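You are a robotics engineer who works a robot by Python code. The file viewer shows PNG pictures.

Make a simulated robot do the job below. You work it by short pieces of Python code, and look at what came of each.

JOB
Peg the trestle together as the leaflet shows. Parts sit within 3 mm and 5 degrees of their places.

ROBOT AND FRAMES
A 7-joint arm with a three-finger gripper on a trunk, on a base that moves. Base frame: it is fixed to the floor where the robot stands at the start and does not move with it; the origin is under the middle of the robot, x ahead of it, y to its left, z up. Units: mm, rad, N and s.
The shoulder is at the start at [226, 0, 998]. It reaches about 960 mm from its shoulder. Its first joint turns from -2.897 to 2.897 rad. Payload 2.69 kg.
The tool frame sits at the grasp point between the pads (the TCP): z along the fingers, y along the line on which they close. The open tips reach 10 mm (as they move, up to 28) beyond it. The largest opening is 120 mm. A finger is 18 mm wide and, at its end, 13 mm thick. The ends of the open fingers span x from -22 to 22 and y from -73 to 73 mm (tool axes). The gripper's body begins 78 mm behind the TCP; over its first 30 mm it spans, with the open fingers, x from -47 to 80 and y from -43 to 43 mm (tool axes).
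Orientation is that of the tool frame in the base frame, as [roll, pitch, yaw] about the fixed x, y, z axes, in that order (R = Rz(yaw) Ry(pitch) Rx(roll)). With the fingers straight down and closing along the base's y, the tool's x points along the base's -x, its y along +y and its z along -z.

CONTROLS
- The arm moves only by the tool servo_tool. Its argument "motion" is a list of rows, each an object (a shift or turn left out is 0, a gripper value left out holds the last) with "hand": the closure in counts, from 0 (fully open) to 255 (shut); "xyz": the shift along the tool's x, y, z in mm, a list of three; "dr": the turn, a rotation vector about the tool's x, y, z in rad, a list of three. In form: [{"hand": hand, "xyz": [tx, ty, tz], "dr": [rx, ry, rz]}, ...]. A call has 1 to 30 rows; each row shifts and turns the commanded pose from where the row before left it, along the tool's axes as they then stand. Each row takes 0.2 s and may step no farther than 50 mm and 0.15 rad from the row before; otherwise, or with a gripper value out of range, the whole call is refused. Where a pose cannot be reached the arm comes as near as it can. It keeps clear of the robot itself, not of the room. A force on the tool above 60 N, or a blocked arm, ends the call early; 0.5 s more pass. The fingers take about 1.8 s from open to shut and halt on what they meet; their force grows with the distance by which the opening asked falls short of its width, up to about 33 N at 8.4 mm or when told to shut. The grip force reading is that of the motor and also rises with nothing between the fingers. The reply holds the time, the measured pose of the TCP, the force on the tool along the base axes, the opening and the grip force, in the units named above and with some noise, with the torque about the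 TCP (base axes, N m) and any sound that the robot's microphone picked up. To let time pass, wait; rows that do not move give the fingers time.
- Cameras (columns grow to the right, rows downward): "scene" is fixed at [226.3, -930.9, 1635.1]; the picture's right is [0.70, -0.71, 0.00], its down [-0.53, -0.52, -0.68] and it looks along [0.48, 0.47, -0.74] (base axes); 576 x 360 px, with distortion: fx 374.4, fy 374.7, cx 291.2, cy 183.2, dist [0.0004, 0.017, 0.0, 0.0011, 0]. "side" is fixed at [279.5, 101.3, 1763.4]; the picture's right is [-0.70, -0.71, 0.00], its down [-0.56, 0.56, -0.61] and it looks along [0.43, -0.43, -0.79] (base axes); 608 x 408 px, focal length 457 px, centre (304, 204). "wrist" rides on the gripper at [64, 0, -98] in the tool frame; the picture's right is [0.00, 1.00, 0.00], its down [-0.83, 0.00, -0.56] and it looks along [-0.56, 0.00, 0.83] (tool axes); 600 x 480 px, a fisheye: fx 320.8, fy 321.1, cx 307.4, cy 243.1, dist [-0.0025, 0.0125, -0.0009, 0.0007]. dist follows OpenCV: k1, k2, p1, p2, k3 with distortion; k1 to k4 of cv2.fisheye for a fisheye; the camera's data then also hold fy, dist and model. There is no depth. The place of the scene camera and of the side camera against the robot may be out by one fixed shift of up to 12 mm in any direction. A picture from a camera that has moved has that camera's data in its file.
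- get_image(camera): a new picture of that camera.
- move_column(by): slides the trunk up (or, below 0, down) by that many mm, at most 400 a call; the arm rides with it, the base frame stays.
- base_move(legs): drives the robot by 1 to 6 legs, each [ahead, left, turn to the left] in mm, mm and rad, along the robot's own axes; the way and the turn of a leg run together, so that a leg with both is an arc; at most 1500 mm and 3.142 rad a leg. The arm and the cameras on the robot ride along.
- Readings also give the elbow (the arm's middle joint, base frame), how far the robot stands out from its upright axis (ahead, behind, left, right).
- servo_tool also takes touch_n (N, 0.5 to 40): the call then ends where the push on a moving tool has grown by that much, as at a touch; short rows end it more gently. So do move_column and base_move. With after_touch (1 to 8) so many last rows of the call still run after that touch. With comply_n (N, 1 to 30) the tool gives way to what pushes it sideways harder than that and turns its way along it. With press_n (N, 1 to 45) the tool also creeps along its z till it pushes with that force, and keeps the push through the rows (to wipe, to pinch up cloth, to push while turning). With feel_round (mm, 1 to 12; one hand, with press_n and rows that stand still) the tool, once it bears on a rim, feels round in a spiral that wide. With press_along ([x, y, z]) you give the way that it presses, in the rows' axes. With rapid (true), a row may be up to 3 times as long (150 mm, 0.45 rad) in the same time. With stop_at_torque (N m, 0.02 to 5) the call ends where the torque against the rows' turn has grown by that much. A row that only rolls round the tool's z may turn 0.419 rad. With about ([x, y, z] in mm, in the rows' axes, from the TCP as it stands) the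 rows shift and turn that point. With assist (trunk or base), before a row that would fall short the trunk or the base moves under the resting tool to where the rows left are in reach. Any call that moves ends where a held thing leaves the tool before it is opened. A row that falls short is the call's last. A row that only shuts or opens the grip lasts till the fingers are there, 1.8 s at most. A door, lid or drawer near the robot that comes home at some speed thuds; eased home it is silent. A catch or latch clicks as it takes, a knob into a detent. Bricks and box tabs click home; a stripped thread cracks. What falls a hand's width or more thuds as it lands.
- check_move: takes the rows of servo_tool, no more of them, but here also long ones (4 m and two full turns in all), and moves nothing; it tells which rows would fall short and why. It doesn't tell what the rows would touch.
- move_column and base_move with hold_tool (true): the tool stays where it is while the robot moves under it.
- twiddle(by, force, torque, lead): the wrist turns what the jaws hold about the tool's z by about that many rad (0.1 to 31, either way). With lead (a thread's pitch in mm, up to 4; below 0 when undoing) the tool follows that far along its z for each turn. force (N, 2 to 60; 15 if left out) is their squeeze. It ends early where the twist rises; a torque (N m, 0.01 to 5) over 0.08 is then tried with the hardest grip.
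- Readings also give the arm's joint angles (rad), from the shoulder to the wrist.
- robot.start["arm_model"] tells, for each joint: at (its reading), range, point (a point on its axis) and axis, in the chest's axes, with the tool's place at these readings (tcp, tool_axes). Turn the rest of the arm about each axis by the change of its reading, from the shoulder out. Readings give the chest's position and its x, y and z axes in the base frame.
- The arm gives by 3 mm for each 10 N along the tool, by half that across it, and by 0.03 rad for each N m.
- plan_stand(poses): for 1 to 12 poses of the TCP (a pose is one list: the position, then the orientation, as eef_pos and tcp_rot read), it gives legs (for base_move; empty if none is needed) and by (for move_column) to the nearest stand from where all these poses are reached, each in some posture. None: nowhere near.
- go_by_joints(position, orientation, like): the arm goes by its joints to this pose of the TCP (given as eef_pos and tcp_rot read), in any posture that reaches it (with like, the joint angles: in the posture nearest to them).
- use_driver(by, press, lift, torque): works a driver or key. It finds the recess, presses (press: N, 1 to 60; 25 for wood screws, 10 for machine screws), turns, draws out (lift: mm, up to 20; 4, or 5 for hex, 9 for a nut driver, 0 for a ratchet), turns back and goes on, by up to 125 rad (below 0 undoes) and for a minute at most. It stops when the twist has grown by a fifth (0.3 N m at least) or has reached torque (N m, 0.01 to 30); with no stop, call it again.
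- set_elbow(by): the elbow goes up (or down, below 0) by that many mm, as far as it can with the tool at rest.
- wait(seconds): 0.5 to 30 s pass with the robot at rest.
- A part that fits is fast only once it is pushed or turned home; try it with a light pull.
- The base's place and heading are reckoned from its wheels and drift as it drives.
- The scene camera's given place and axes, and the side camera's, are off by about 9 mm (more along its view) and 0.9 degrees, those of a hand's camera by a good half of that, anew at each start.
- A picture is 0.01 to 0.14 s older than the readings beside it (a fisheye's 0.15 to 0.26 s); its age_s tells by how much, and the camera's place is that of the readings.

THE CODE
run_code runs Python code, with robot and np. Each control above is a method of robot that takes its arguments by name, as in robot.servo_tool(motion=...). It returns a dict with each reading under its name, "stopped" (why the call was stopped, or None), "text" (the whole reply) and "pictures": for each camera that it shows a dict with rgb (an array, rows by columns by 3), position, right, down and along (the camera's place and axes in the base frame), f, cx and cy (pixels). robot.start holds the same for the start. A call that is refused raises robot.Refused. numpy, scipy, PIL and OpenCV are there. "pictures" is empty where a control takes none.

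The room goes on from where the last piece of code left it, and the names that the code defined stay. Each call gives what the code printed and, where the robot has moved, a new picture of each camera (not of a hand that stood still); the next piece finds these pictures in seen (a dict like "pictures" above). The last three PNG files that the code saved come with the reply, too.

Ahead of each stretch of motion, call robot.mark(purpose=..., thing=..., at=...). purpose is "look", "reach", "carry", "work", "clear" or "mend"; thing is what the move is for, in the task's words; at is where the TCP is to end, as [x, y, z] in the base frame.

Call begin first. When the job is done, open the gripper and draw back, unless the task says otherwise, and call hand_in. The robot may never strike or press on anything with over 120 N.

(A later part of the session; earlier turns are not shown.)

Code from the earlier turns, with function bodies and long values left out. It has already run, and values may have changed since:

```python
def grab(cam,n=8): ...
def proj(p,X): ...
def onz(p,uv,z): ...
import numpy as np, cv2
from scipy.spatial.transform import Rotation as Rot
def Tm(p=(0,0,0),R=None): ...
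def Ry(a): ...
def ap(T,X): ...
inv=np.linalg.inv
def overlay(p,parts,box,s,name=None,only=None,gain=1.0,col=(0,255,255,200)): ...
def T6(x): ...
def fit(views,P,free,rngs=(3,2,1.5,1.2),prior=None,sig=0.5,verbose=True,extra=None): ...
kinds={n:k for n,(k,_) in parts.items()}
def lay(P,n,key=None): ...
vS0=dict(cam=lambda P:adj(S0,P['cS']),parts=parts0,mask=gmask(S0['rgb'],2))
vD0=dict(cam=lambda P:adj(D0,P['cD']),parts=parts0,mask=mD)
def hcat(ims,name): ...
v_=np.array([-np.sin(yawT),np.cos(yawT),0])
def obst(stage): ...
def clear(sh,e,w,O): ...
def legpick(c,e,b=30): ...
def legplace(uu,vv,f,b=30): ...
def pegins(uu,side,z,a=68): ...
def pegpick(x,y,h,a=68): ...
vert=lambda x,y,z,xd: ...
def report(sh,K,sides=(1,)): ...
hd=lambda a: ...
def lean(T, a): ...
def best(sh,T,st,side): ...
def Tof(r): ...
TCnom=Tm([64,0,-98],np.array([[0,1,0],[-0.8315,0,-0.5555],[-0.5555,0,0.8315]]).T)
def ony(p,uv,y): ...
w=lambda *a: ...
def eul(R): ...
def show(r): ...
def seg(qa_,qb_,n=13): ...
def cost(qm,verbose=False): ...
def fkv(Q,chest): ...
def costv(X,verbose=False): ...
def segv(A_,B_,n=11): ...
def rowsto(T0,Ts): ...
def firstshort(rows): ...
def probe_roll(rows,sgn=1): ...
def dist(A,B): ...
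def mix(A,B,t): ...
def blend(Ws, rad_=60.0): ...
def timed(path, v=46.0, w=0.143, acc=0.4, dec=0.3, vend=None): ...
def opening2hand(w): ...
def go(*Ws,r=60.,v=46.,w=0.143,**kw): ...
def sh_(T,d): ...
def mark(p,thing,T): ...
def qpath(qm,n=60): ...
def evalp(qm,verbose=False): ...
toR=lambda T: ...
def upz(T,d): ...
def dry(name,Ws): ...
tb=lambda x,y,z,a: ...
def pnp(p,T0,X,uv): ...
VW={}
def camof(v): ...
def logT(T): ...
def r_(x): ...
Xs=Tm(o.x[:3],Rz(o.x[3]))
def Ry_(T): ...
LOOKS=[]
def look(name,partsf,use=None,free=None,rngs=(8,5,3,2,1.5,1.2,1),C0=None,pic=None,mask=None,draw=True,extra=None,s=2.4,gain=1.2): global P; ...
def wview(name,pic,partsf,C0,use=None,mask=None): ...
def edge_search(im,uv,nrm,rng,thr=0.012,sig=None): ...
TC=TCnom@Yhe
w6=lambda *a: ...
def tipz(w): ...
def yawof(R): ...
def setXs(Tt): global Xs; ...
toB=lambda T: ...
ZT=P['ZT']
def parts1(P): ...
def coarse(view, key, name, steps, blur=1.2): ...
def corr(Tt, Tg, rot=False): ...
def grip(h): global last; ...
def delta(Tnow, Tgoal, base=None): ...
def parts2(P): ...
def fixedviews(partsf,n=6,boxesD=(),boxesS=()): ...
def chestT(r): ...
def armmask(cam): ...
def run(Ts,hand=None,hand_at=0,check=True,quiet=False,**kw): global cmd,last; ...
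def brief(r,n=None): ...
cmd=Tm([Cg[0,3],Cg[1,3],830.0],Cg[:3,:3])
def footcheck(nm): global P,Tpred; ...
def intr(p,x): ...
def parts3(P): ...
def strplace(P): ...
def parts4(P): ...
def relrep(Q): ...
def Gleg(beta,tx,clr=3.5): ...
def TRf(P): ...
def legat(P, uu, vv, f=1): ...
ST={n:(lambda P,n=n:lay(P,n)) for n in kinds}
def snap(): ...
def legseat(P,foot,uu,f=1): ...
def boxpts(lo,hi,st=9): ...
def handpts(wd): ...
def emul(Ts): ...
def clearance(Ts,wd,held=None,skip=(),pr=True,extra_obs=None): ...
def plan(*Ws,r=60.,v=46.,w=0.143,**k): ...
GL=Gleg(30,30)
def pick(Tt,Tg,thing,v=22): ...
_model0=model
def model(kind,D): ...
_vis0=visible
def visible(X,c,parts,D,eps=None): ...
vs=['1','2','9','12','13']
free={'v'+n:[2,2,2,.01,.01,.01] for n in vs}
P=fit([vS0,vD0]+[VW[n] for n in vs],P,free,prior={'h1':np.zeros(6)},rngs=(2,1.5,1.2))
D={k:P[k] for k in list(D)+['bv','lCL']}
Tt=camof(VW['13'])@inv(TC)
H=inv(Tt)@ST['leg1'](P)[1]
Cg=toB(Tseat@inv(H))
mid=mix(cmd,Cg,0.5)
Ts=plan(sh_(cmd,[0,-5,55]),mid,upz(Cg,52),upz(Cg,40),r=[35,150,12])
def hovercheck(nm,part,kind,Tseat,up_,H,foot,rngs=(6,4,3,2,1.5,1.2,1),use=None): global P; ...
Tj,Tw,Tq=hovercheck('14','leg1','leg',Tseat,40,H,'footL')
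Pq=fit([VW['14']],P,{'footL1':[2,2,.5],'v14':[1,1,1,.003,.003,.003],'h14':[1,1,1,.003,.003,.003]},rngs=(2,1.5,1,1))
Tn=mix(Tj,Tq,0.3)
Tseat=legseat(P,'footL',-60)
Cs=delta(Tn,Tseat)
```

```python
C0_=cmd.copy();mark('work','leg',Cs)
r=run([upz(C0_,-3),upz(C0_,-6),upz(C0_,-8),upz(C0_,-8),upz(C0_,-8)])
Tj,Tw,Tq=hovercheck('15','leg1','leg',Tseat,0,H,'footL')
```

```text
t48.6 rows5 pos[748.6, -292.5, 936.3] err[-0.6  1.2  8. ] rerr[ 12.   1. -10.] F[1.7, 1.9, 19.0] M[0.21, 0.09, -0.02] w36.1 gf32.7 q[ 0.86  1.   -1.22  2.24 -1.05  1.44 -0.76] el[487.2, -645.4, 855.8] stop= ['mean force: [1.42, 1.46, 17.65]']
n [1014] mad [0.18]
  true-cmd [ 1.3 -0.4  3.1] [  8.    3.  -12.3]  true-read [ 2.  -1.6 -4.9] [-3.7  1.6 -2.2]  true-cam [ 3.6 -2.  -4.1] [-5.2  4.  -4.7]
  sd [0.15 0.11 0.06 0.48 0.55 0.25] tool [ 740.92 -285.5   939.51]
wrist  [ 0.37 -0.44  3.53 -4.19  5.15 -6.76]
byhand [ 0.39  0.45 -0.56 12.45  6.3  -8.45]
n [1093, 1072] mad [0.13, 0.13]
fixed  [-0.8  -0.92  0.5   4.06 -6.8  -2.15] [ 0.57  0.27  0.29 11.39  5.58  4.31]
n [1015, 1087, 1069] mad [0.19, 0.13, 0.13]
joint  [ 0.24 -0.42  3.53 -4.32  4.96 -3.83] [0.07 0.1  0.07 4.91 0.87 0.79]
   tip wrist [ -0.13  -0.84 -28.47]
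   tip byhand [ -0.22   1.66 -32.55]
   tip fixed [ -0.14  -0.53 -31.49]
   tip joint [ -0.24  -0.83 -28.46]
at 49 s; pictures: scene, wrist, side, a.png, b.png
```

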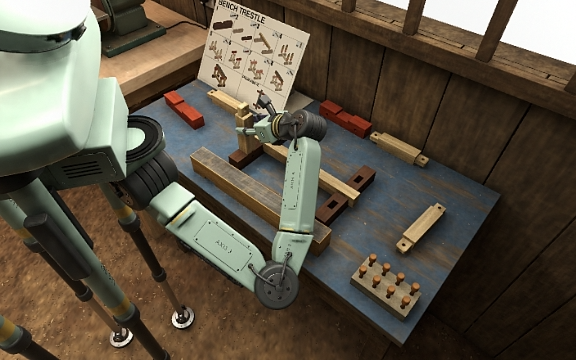

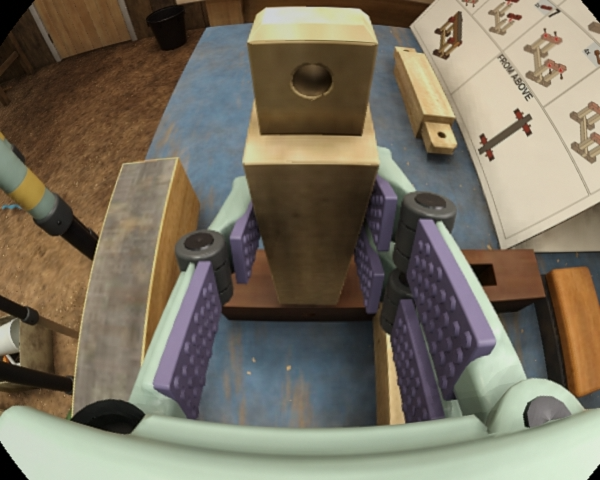

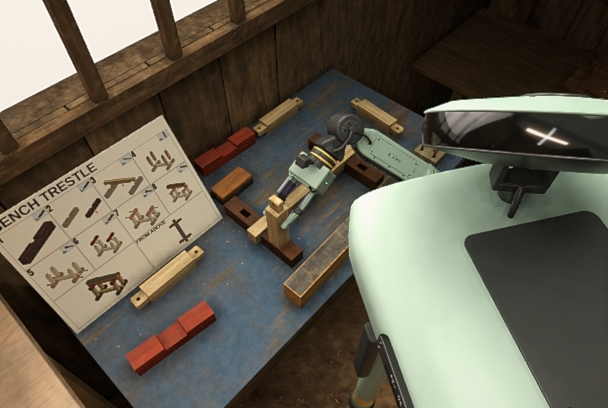

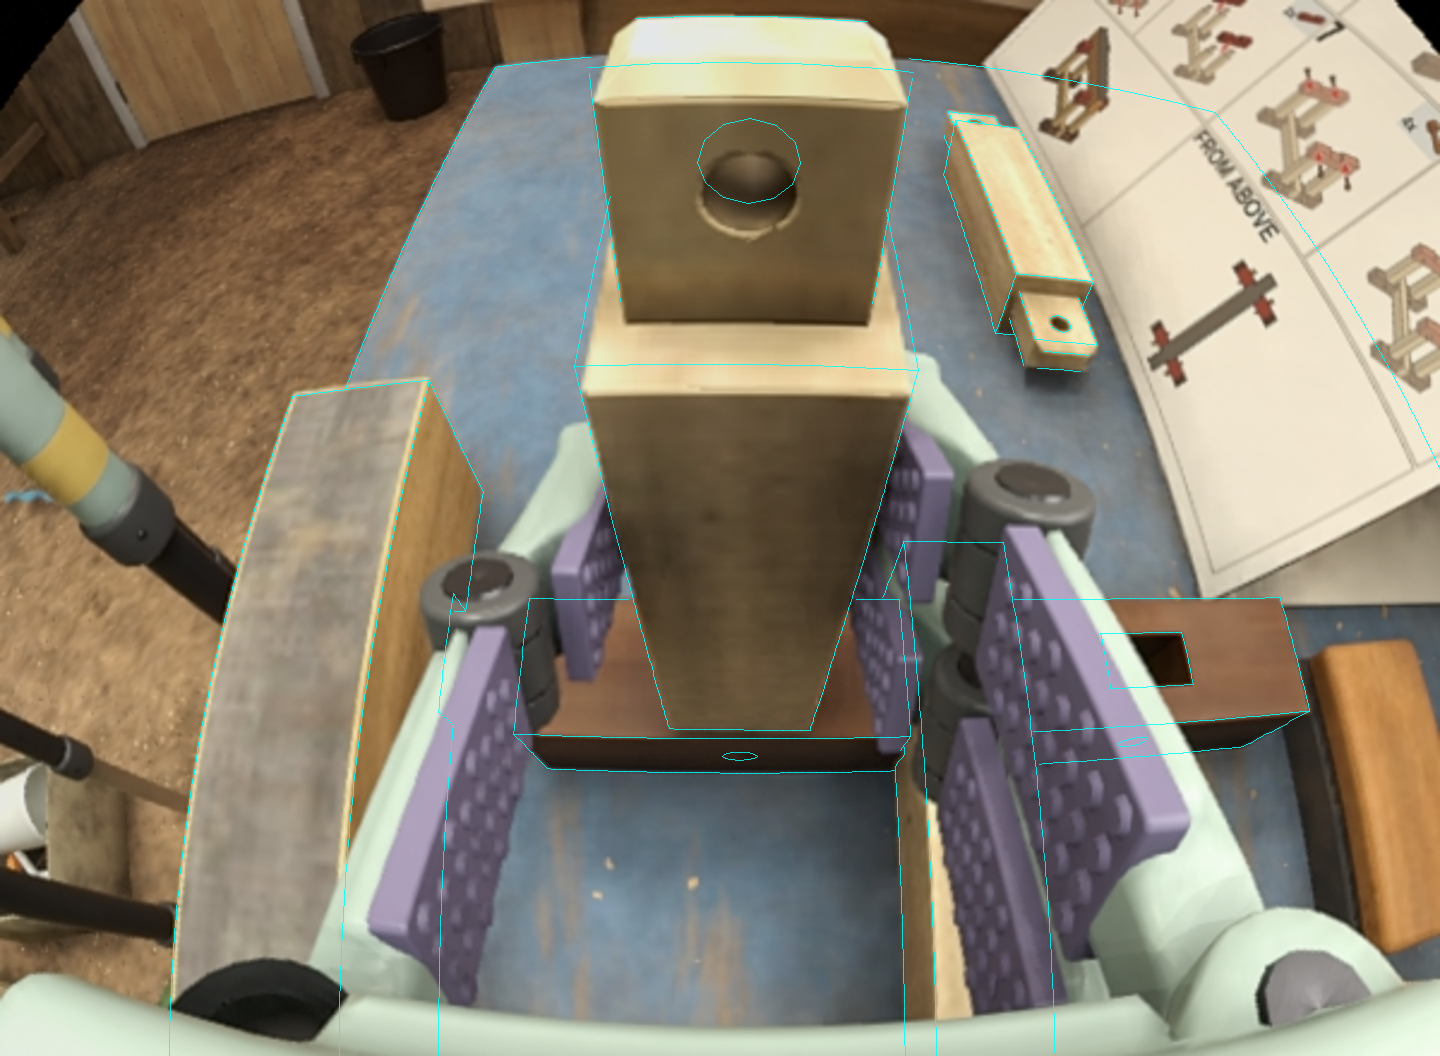

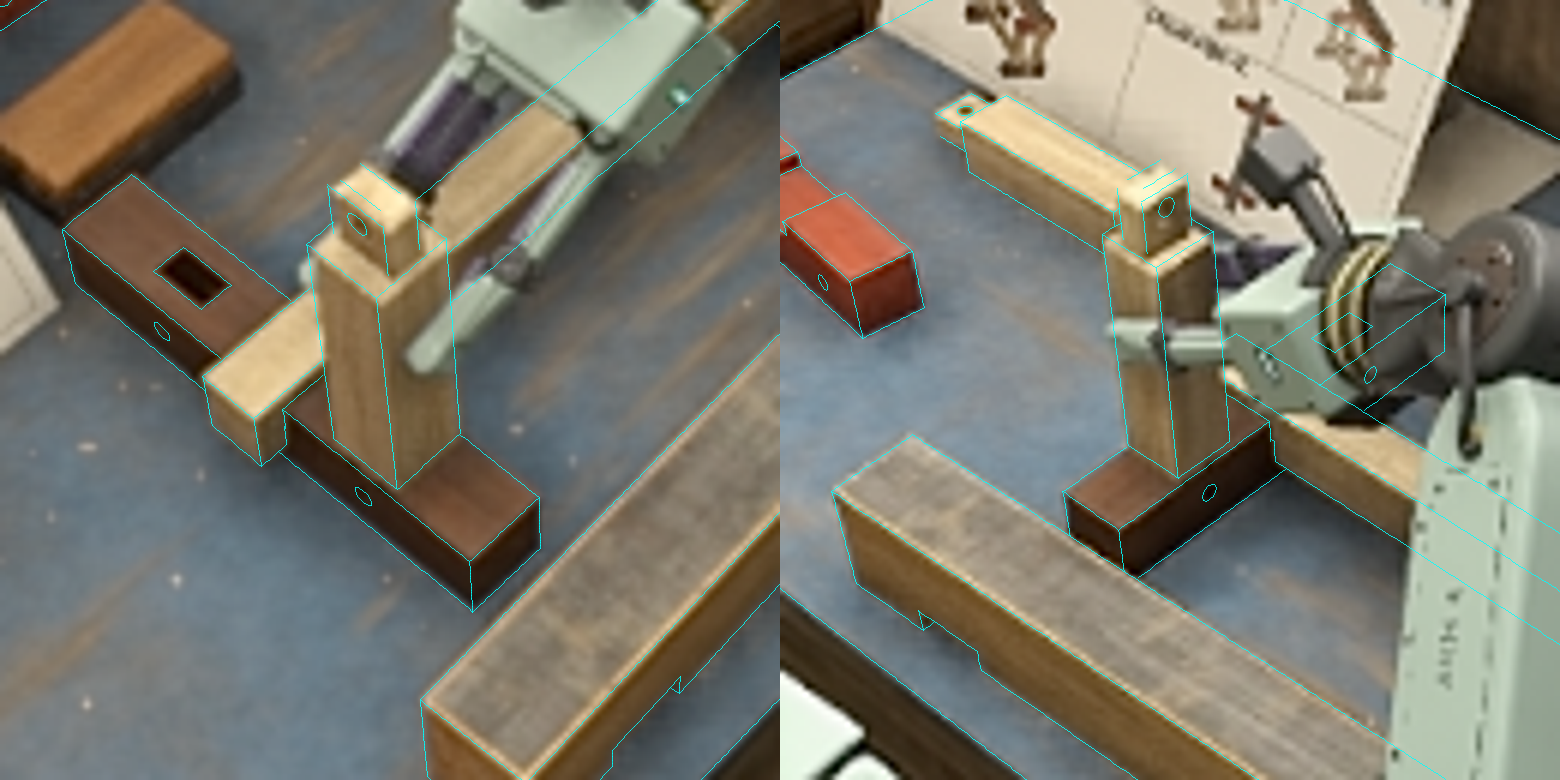

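```python
def hovercheck(nm,part,kind,Tseat,H,foot,rngs=(6,4,3,2,1.5,1.2,1),use=None,pic=None,C0=None,tip=(-97,0,0),extra_free=None,box=65):
    global P
    key='h'+nm;P[key]=np.zeros(6);pic=pic or grab('wrist',5)
    if C0 is None:C0=Xs@Tm((np.array(last['eef_pos'])+cmd[:3,3])/2 if np.linalg.norm(np.array(last['eef_pos'])-cmd[:3,3])<3 else last['eef_pos'],mix(cmd,Tof(last),.5)[:3,:3])@TC
    Hc=inv(TC)@H;ST[part]=lambda P:(kind,C0@T6(P['v'+nm])@Hc@T6(P[key]));P['v'+nm]=np.zeros(6);pf=snap()
    fr={key:[1,1,1,.015,.015,.015]};fr.update(extra_free or {})
    Tt=look(nm,pf,free=fr,rngs=rngs,use=use,pic=pic,C0=C0)
    Rf=ST[foot](P)[1][:3,:3]
    def rep(T):return np.r_[Rf.T@(T[:3,3]-Tseat[:3,3]),Rf.T@Rot.from_matrix(T[:3,:3]@Tseat[:3,:3].T).as_rotvec()*1e3,Rf.T@(ap(T,tip)-ap(Tseat,tip))].round(1)
    Tw=ST[part](P)[1];print('slip  ',P[key]*[1,1,1,1e3,1e3,1e3]);print('wrist ',rep(Tw))
    fS,fD=fixedviews(pf)
    Pq=fit([fS,fD],P,{key:[3,3,3,.02,.02,.02]},rngs=(2,1.5,1,1),verbose=False);Tq=ST[part](Pq)[1];print('fixed ',rep(Tq),fit.sd[key]*[1,1,1,1e3,1e3,1e3])
    ims=[]
    for f_ in(fD,fS):
        cam=f_['cam'](P);u=proj(cam,Tw[:3,3]-[0,0,30])[0].astype(int);ims.append(overlay(cam,pf(P),(max(0,u[0]-box),max(0,u[1]-box),u[0]+box,u[1]+box),390/box,gain=1.3))
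    hcat(ims,'b.png');hovercheck.H=inv(Tt)@Tw;hovercheck.f=(fS,fD)
    return Tt,Tw,Tq
pic=LOOKS.pop()['view']['pic']
Tt,Tw,Tq=hovercheck('15','leg1','leg',Tseat,H,'footL',pic=pic)
for l in LOOKS:print(l['name'],(l['view'] and camof(l['view'])@inv(TC))[:3,3]-(Xs@l['read'])[:3,3],(camof(l['view'])@inv(TC))[:3,3]-(Xs@l['G']@inv(TCnom))[:3,3],(camof(l['view'])@inv(TC))[:3,3]-(Xs@l['cmd'])[:3,3])
```

```text
n [1147] mad [0.2]
  true-cmd [ 1.3 -0.4  3.1] [  7.9   2.9 -12.4]  true-read [ 1.9 -1.6 -4.9] [-3.8  1.6 -2.2]  true-cam [ 3.6 -2.  -4.1] [-5.3  3.9 -4.8]
  sd [0.15 0.11 0.06 0.47 0.54 0.25] tool [ 740.91 -285.5   939.52]
slip   [ 0.32 -0.2   0.4  -4.94  7.37  3.51]
wrist  [  0.6   0.   -0.2   5.    2.8 -13.4   0.3   0.5  -0.2]
fixed  [-0.7 -0.9  0.3  3.7 -6.2 -5.  -0.1 -0.6  0.3] [ 0.57  0.27  0.29 11.44  5.46  4.36]
2 [-1.39 -2.2  -2.44] [-1.34 -2.28 -3.87] [-2.5  -0.66 -1.27]
3 [ 0.4  -2.64  0.09] [ 1.75 -2.28 -0.47] [ 0.46  4.03 16.25]
4 [-0.04 -0.96 -1.62] [ 1.05 -1.65 -1.83] [-0.23 -1.53  0.34]
5 [ 1.6   0.47 -0.81] [ 1.85  0.32 -2.77] [-0.15 -0.45 -0.41]
6 [ 0.18 -1.17  0.48] [ 1.18 -0.37 -1.9 ] [-0.45 -0.1   0.98]
7 [ 1.31 -0.48 -1.42] [ 1.3  -1.81 -2.51] [ 0.94 -0.92 -1.42]
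8 [ 3.23 -0.19 -1.57] [ 2.86 -0.68 -2.34] [ 1.24 -0.92 -0.87]
9 [ 0.7  -2.27 -2.06] [ 1.02 -2.81 -0.45] [-0.22 -2.15 -1.1 ]
10 [ 1.58 -1.88 -1.02] [ 2.7  -2.14 -1.65] [-0.32 -2.58 -1.81]
11 [ 3.27 -1.82  1.18] [ 5.54 -2.27  0.36] [ 1.82 -0.81  0.69]
12 [ 2.14 -0.73 -0.65] [ 2.26 -1.59 -1.37] [ 0.91 -0.72 -0.58]
13 [ 1.91  0.33 -2.23] [ 2.38 -1.   -2.71] [ 2.12  0.03 -1.41]
14 [ 2.   -0.75 -0.27] [ 1.83 -1.32 -1.69] [ 1.12  0.18 -1.87]
15 [ 1.94 -1.59 -4.9 ] [ 3.59 -2.03 -4.09] [ 1.29 -0.44  3.1 ]
at 49 s; pictures: a.png, b.png
```

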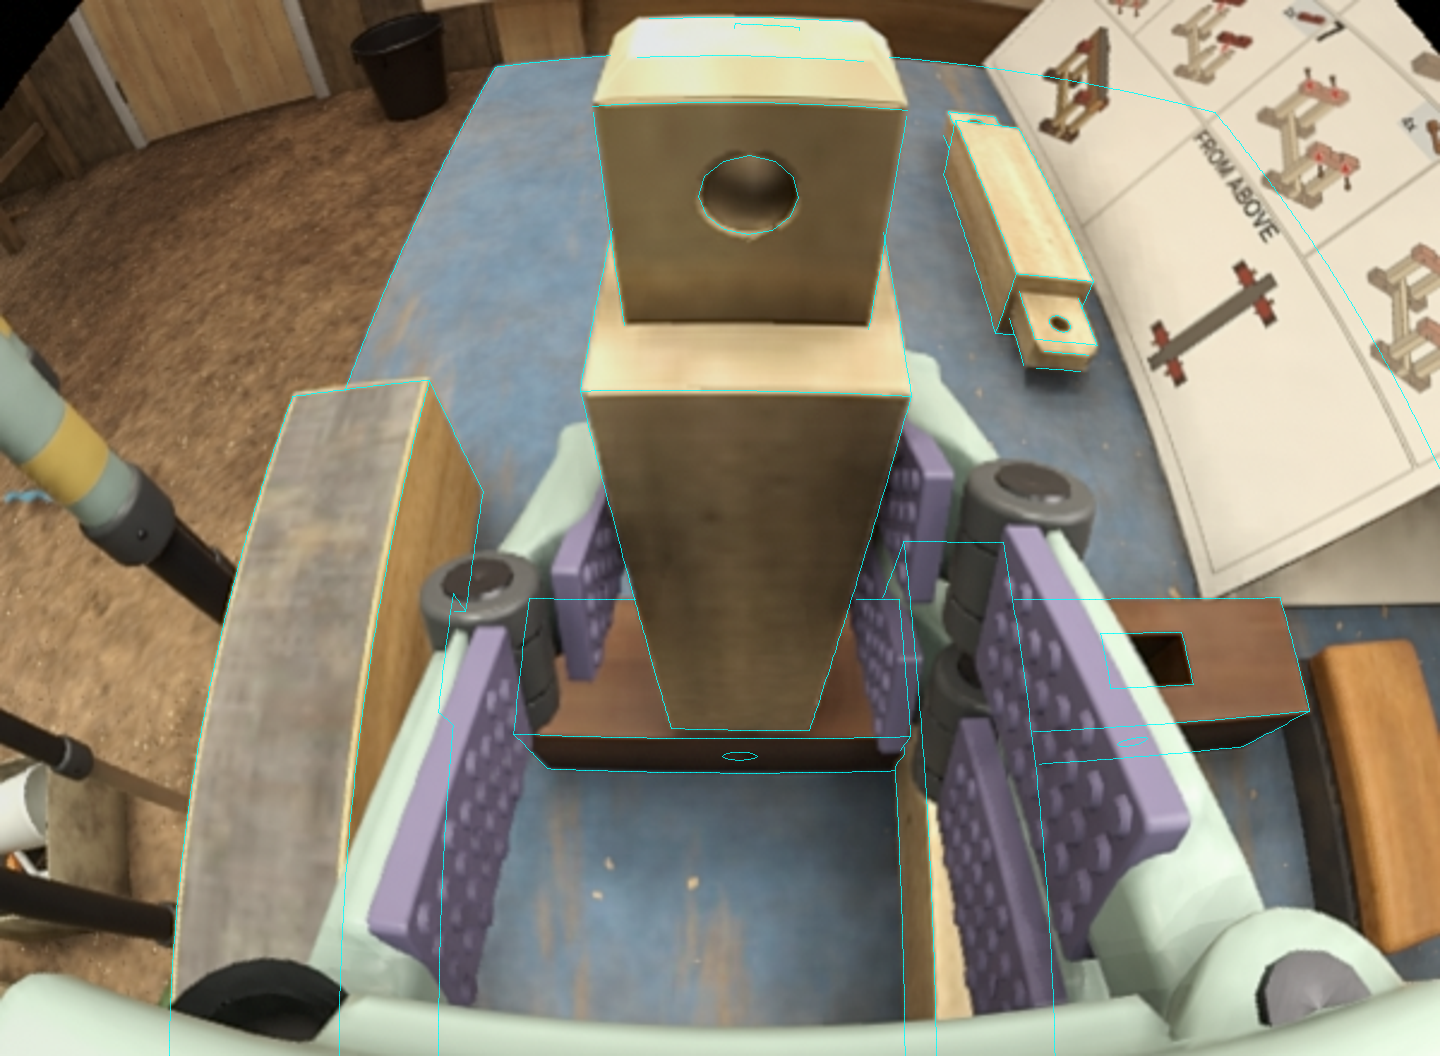

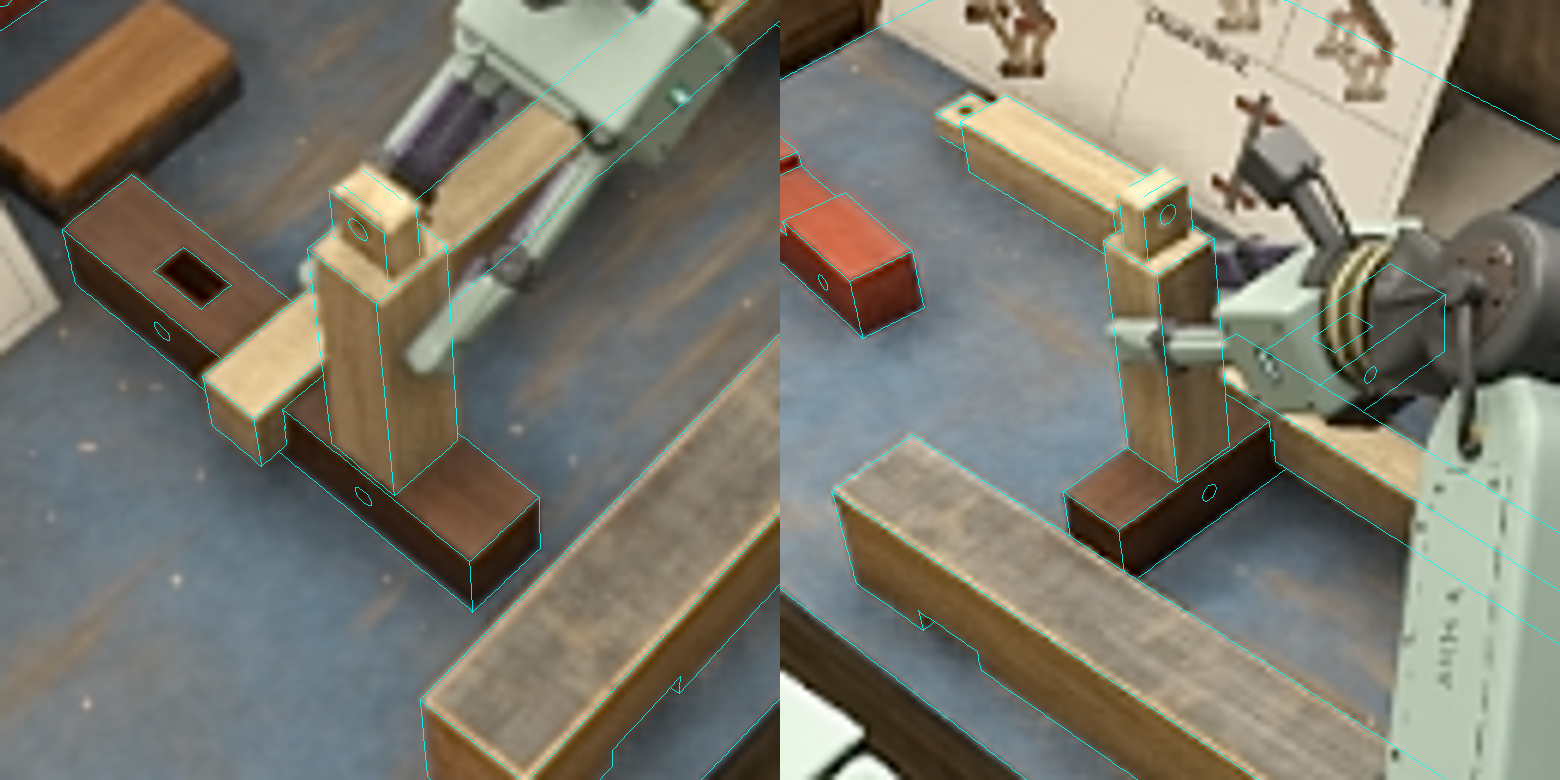

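```python
def release(Cfree,wopen,thing,back):
    mark('clear',thing,back)
    r=run([Cfree],quiet=True,check=False)
    return grip(opening2hand(wopen))
def seatleg(name,foot,uu,f=1):
    P['s'+name]=np.zeros(6);ST[name]=lambda P:('leg',legseat(P,foot,uu,f)@T6(P['s'+name]))
def alongz(T,d):return T@Tm([0,0,d])
back=sh_(C0_,-45*v_+[0,0,5])
r=release(upz(C0_,-2),56,'leg',back);seatleg('leg1','footL',-60)
Tg=lay(P,'leg2')[1]@GL;Cg=toB(upz(Tg,45))
m1=mix(back,Cg,0.25);m1[:3,3]=back[:3,3]+[112,10,5]
Ts=plan(back,m1,sh_(Cg,[0,-30,25]),Cg,r=[18,50,30])
c=clearance(Ts,56)
```

```text
t50.4 rowsNone pos[747.5, -291.8, 934.6] err[-1.7  1.9  0.3] rerr[ 2. -2. -8.] F[0.7, 0.3, -0.6] M[0.01, 0.03, -0.04] w56.6 gf0.2 q[ 0.86  1.01 -1.21  2.25 -1.05  1.44 -0.76] el[486.8, -647.0, 855.4] stop= ['mean force: [0.22, 0.14, 0.12]']
rows 15 {'hand-leg1': (7.5, 1), 'hand-leg2': (17.4, 14), 'arm-beam': (25.4, 0)} lim [1.98 0.22 0.5  0.35 1.51 0.14 2.17] qend [-0.86  1.94 -2.07  1.11 -1.19  1.82 -0.36]
at 50 s; pictures: scene, wrist, side
```

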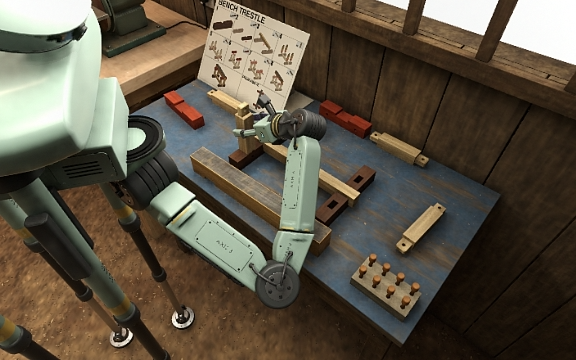

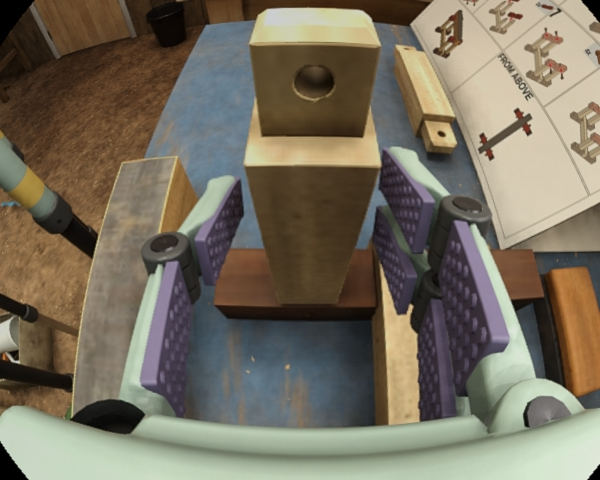

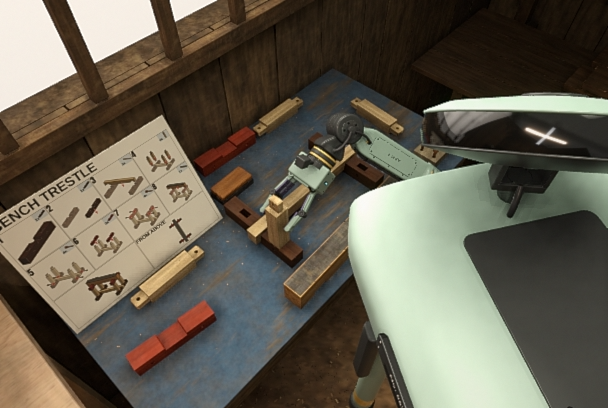

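```python
def rezero(Tt):
    global cmd
    cmd=Tm(toB(Tt)[:3,3],cmd[:3,:3])
# absorb the mean offset seen so far
Xs=sh_(Xs,[0.7,-0.8,-0.7])
Tt=look('16',snap(),free={'sleg1':[.4,.5,.5,.02,.01,.01]},rngs=(10,7,5,3,2,1.5,1.2,1),C0=Tt@Tm([0,0,0],Ry(0.005))@TC,draw=False);print(P['sleg1']*[1,1,1,1e3,1e3,1e3])
rezero(Tt)
back=sh_(cmd,-55*v_+[0,0,5]);m1=mix(back,Cg,0.25);m1[:3,3]=back[:3,3]+[112,10,5];Cg=toB(upz(Tg,45))
Ts=plan(back,m1,sh_(Cg,[0,-30,25]),Cg,r=[15,50,30],acc=0.25)
c=clearance(Ts,56)
mark('reach','leg',toB(Tg));r=run(Ts)
Tt=look('17',snap(),free={'leg20':[3,3,1]},rngs=(6,4,3,2,1.5,1.2,1));print(P['leg20'])
```

```text
n [1210] mad [0.23]
  true-cmd [ 0.7  0.7 -1.8] [ -1.5  -1.8 -10.7]  true-read [ 2.4 -1.2 -2.1] [-3.4 -0.2 -2.2]  true-cam [ 1.3 -0.4 -1.4] [-2.2  3.3 -5.3]
  sd [0.13 0.1  0.06 0.43 0.5  0.27] tool [ 740.99 -285.17  939.9 ]
[-0.26 -0.62 -0.1   1.67 -0.33 -5.26]
rows 16 {'hand-leg1': (9.5, 0), 'hand-leg2': (17.4, 15), 'arm-beam': (22.3, 0)} lim [1.97 0.22 0.5  0.34 1.5  0.14 2.15] qend [-0.87  1.94 -2.07  1.11 -1.19  1.82 -0.36]
t54.2 rows16 pos[871.6, -5.9, 882.1] err[-1.3  0.5  2. ] rerr[-2.  0. -4.] F[-1.1, -0.9, -0.5] M[-0.01, -0.01, 0.02] w56.6 gf0.1 q[-0.83  1.88 -1.95  1.11 -1.28  1.89 -0.33] el[736.6, -219.9, 1135.0] stop= []
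n [1446] mad [0.27]
  true-cmd [ 0.6  0.5 -0.7] [-6.7 -1.4  2.2]  true-read [ 1.9  0.  -2.7] [-4.3 -1.8  6.1]  true-cam [ 1.9 -0.3 -3.3] [-3.9 -3.5  3. ]
  sd [0.11 0.08 0.07 0.22 0.31 0.31] tool [860.34   3.67 886.86]
[861.19 -26.15  92.75]
at 54 s; pictures: scene, wrist, side, a.png
```

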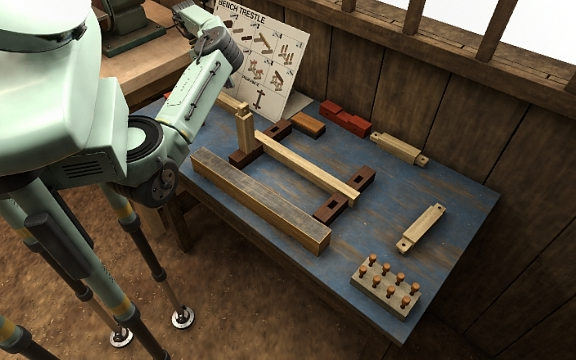

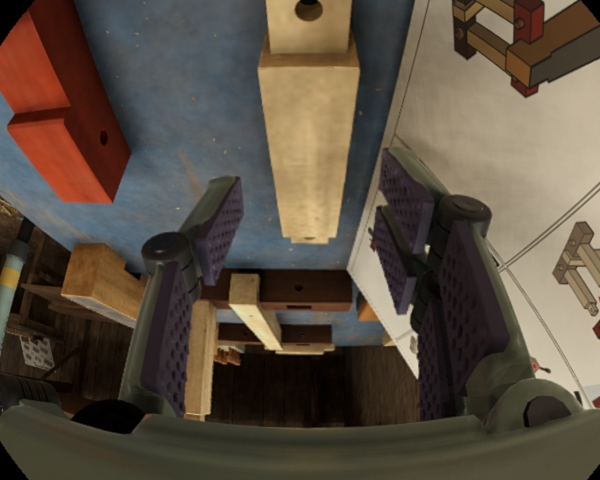

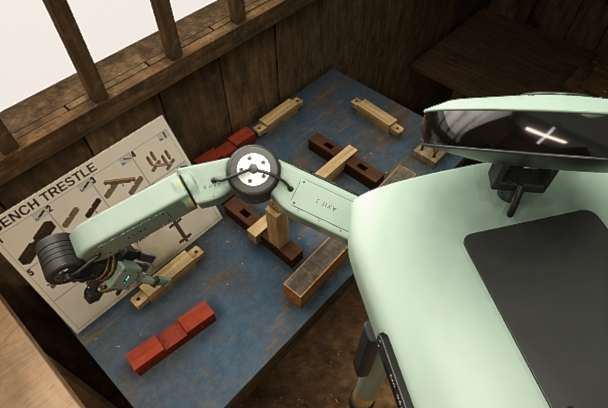

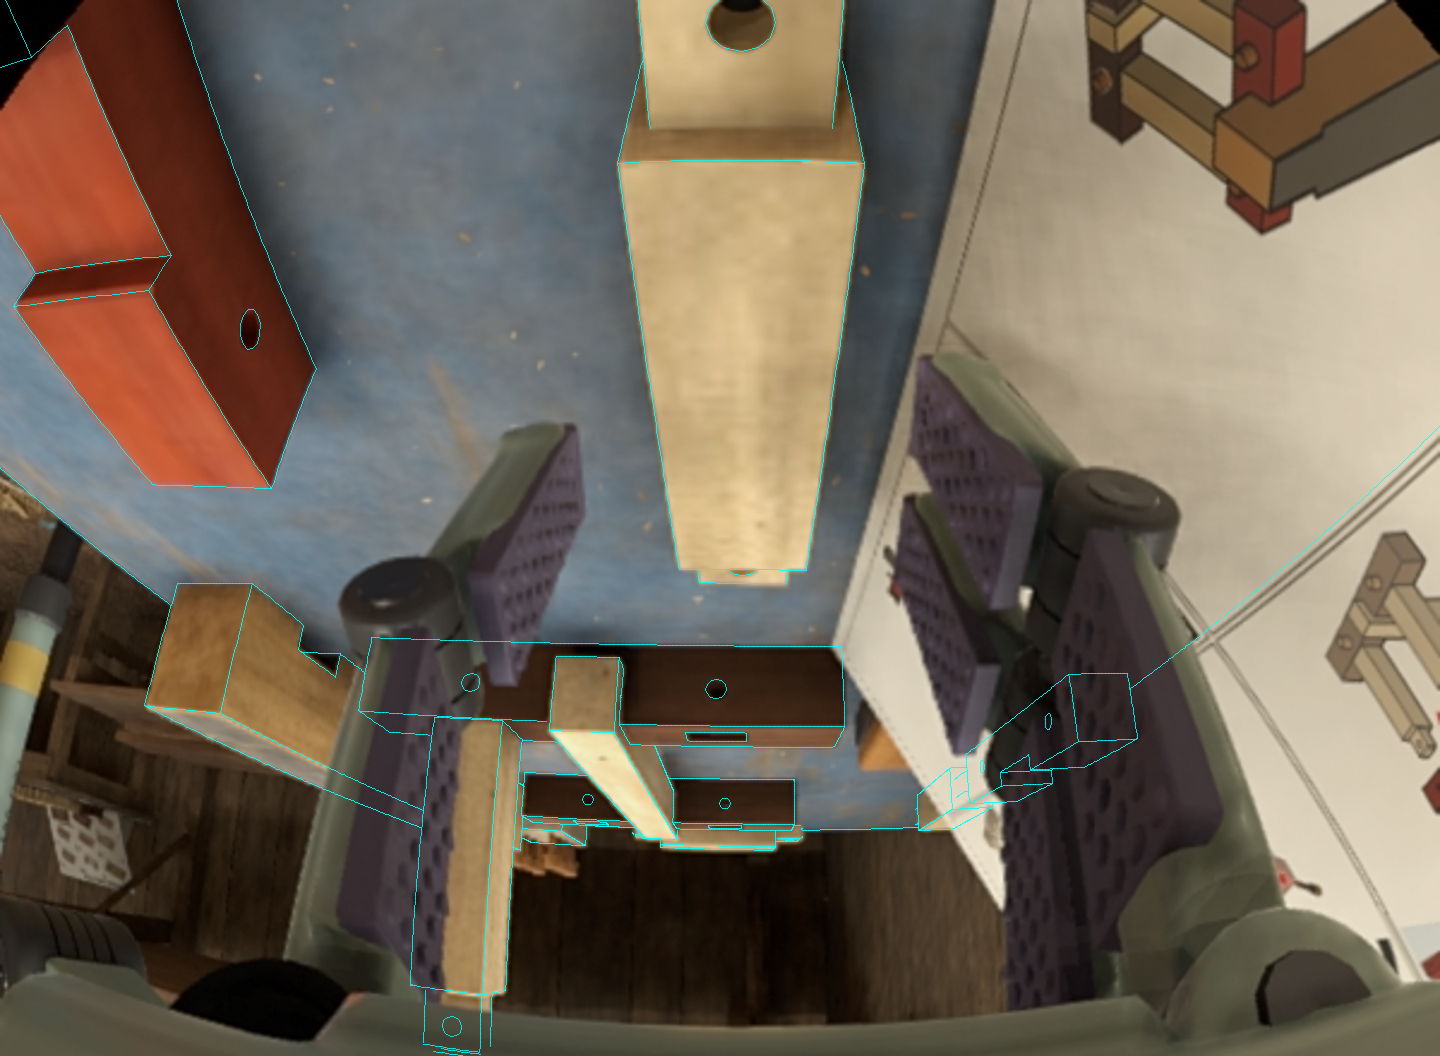

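```python
cam=VW['17']['cam'](P);e=onz(cam,np.array([[992,5],[925,290],[880,480],[835,645]])/2.4,ZT);print(e)
def pick(Tt,Tg,thing,v=22,wd=None,lift=0.8):
    Cg=upz(corr(Tt,Tg),lift)
    mark('reach',thing,Cg)
    r=go(Cg,v=v,touch_n=8,hand=None if wd is None else opening2hand(wd))
    if r['stopped']:return False
    grip(255);return True
def inhand(nm,name,G,T0,Ctt=None):
    # fit the gripped part, still lying on the bench
    key='h'+nm;P[key]=np.zeros(6);kind=kinds[name];ST[name]=lambda P:(kind,T0@T6(P[key]))
    Tt=look(nm,snap(),free={key:[1,2,.3,.02,.003,.02]},rngs=(10,7,5,3,2,1.5,1.2,1),C0=None if Ctt is None else Ctt@TC);print(P[key]*[1,1,1,1e3,1e3,1e3])
    H=inv(Tt)@ST[name](P)[1];print('grip vs plan',logT(G@H)*[1,1,1,1e3,1e3,1e3]);return Tt,H
T0=lay(P,'leg2')[1];Tg=T0@GL
if e[1,0]-(Tg[0,3]+23+13)>1 and pick(Tt,Tg,'leg',wd=46):
    Tt,H=inhand('18','leg2',GL,T0,Tg)
```

```text
[[ 900.16   55.07  804.66]
 [ 902.83  -16.12  804.66]
 [ 907.62  -96.36  804.66]
 [ 915.14 -237.47  804.66]]
t56.4 rows5 pos[871.4, -5.9, 837.2] err[-0.9  0.3  0.6] rerr[-2.  0. -7.] F[-0.1, 0.8, 0.6] M[0.01, 0.0, -0.01] w46.4 gf0.1 q[-0.84  1.82 -1.98  1.12 -1.32  1.83 -0.31] el[740.2, -219.7, 1112.8] stop= []
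t57.1 rowsNone pos[871.3, -5.9, 837.2] err[-1.   0.3  0.6] rerr[-3. -1.  2.] F[0.1, 0.1, -0.4] M[-0.03, -0.01, 0.01] w36.2 gf30.6 q[-0.84  1.82 -1.98  1.13 -1.32  1.83 -0.31] el[738.9, -221.9, 1112.9] stop= ['mean force: [0.16, 0.1, 0.47]']
n [1162] mad [0.22]
  true-cmd [ 0.1 -0.2 -0.3] [-5.1 -3.1  9. ]  true-read [ 1.1 -0.5 -0.9] [-1.7 -1.5  7.4]  true-cam [ 0.7 -1.3 -1.8] [-0.5 -4.7  3.2]
  sd [0.13 0.08 0.13 0.26 0.36 0.38] tool [859.24   3.17 843.7 ]
[-0.94  0.54 -0.76  5.57  7.24  2.37]
grip vs plan [-0.2   0.34 -2.07  8.4   2.01 -6.64]
at 57 s; pictures: scene, wrist, side, a.png
```

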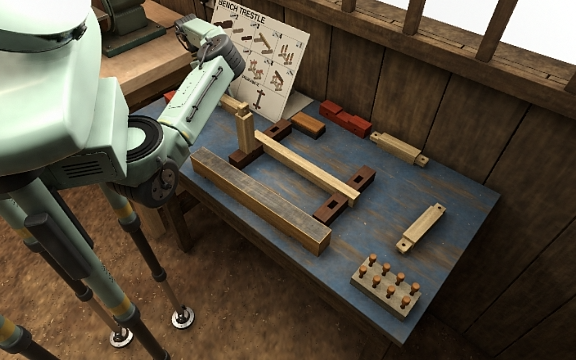

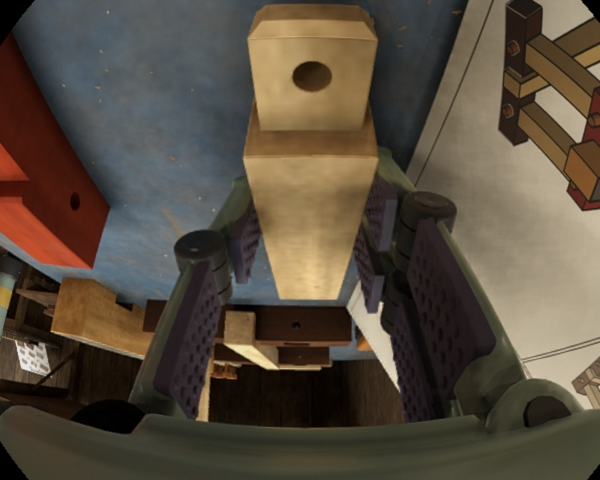

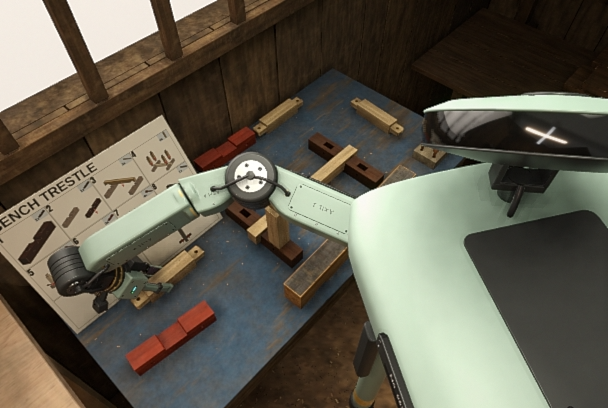

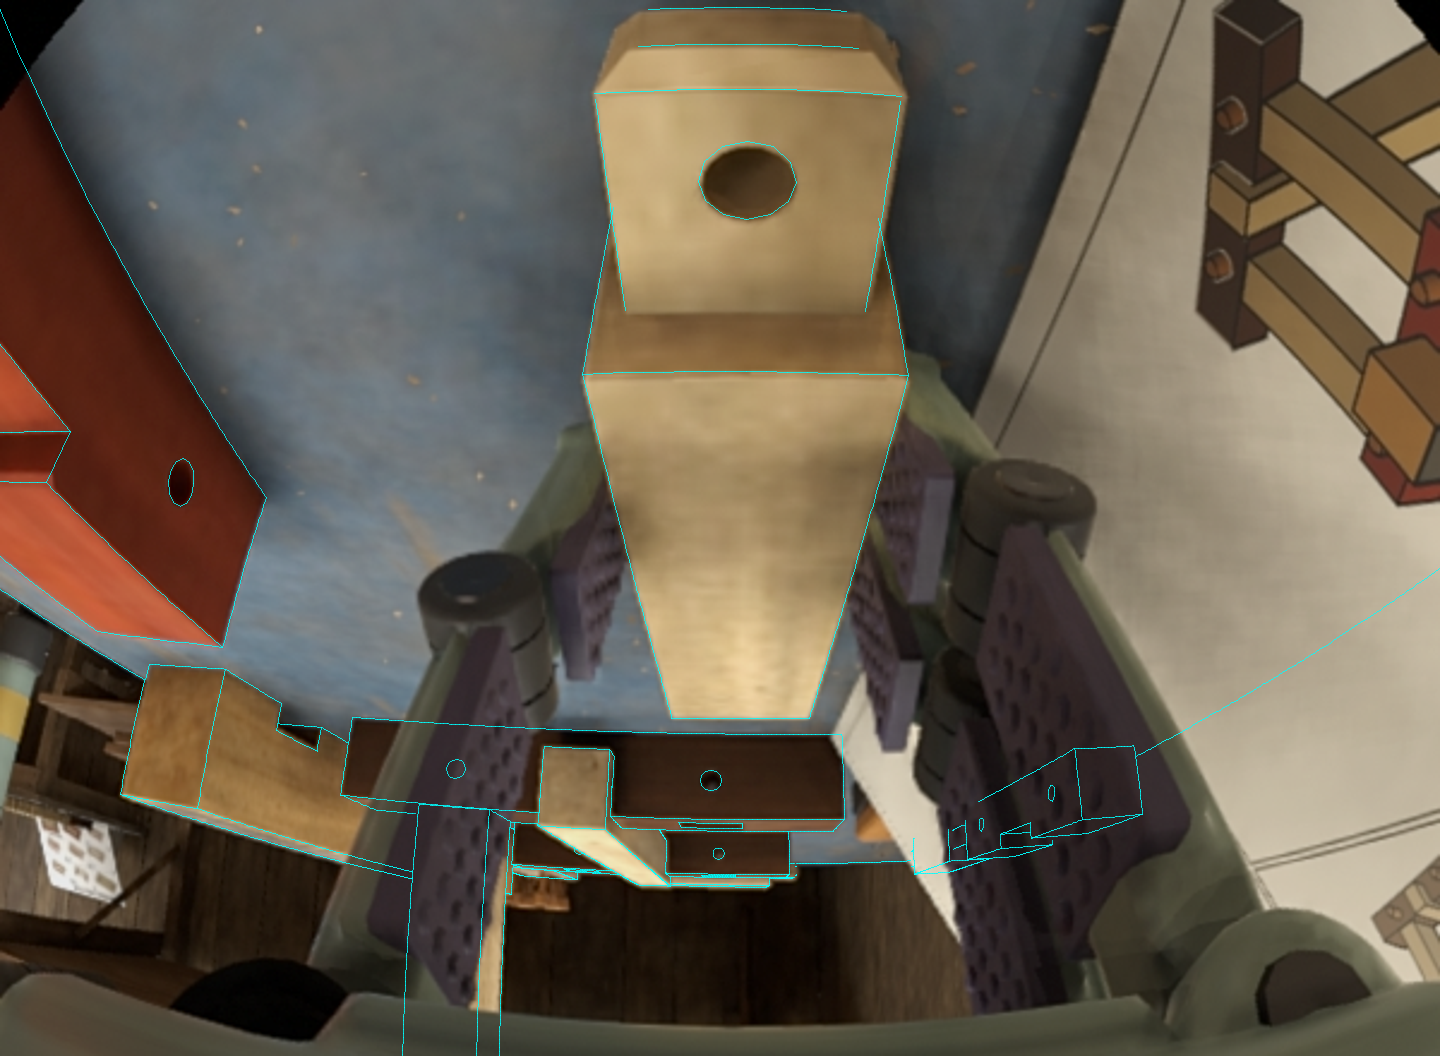

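```python
def okc(c,hand=12,arm=20,held=5,ign=()):
    bad={k:v for k,v in c.items() if v[0]<{'h':hand if k.startswith('hand') else held,'a':arm}[k[0]] and k not in ign and v[1]>0}
    if bad:print('NOT CLEAR',bad)
    return not bad
Tseat=legseat(P,'footL',60);Cg=toB(Tseat@inv(H));Cg=sh_(Cg,[-0.5,0,1])
mid=mix(cmd,Cg,0.5);mid[2,3]=Cg[2,3]+45
Ts=plan(sh_(cmd,[-3,-5,55]),mid,upz(Cg,52),upz(Cg,40),r=[35,150,12])
c=clearance(Ts,36,held=('leg',H),skip=('leg2',))
if okc(c):
    mark('carry','leg',Cg);r=run(Ts)
    Tt,Tw,Tq=hovercheck('19','leg2','leg',Tseat,H,'footL')
```

```text
rows 15 {'held-table': (5.9, 0), 'held-footL': (11.0, 14), 'hand-table': (11.8, 0), 'hand-leaflet': (15.6, 0), 'arm-beam': (32.2, 14)} lim [2.02 0.18 0.54 0.68 1.6  0.19 2.11] qend [ 0.59  1.27 -1.18  1.85 -0.94  1.36 -0.9 ]
t60.6 rows15 pos[866.7, -294.3, 974.6] err[-2.2 -1.4  1.2] rerr[-5.  1. -4.] F[-0.2, -0.1, -1.5] M[-0.02, 0.03, 0.02] w36.2 gf33.0 q[ 0.6   1.28 -1.19  1.86 -0.93  1.35 -0.89] el[579.2, -649.3, 949.9] stop= []
n [1488] mad [0.26]
  true-cmd [-0.1 -0.6 -1.7] [-5.7  3.2 -1.8]  true-read [ 2.1  0.8 -2.9] [-0.4  2.1  2.4]  true-cam [ 2.6 -0.3 -2.6] [-1.2  5.8  0.8]
  sd [0.1  0.06 0.05 0.25 0.3  0.25] tool [ 859.88 -284.    979.13]
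slip   [ 0.24 -0.11  0.58  6.51 -8.62 -0.36]
wrist  [-0.6 -1.4 39.4  3.1  3.8  4.7 -0.9 -1.1 39.4]
fixed  [ -1.2  -2.2  39.7   3.4  -7.3 -11.7  -0.5  -1.9  39.7] [ 0.51  0.28  0.24 12.15  3.88  4.77]
at 61 s; pictures: scene, wrist, side, a.png, b.png
```

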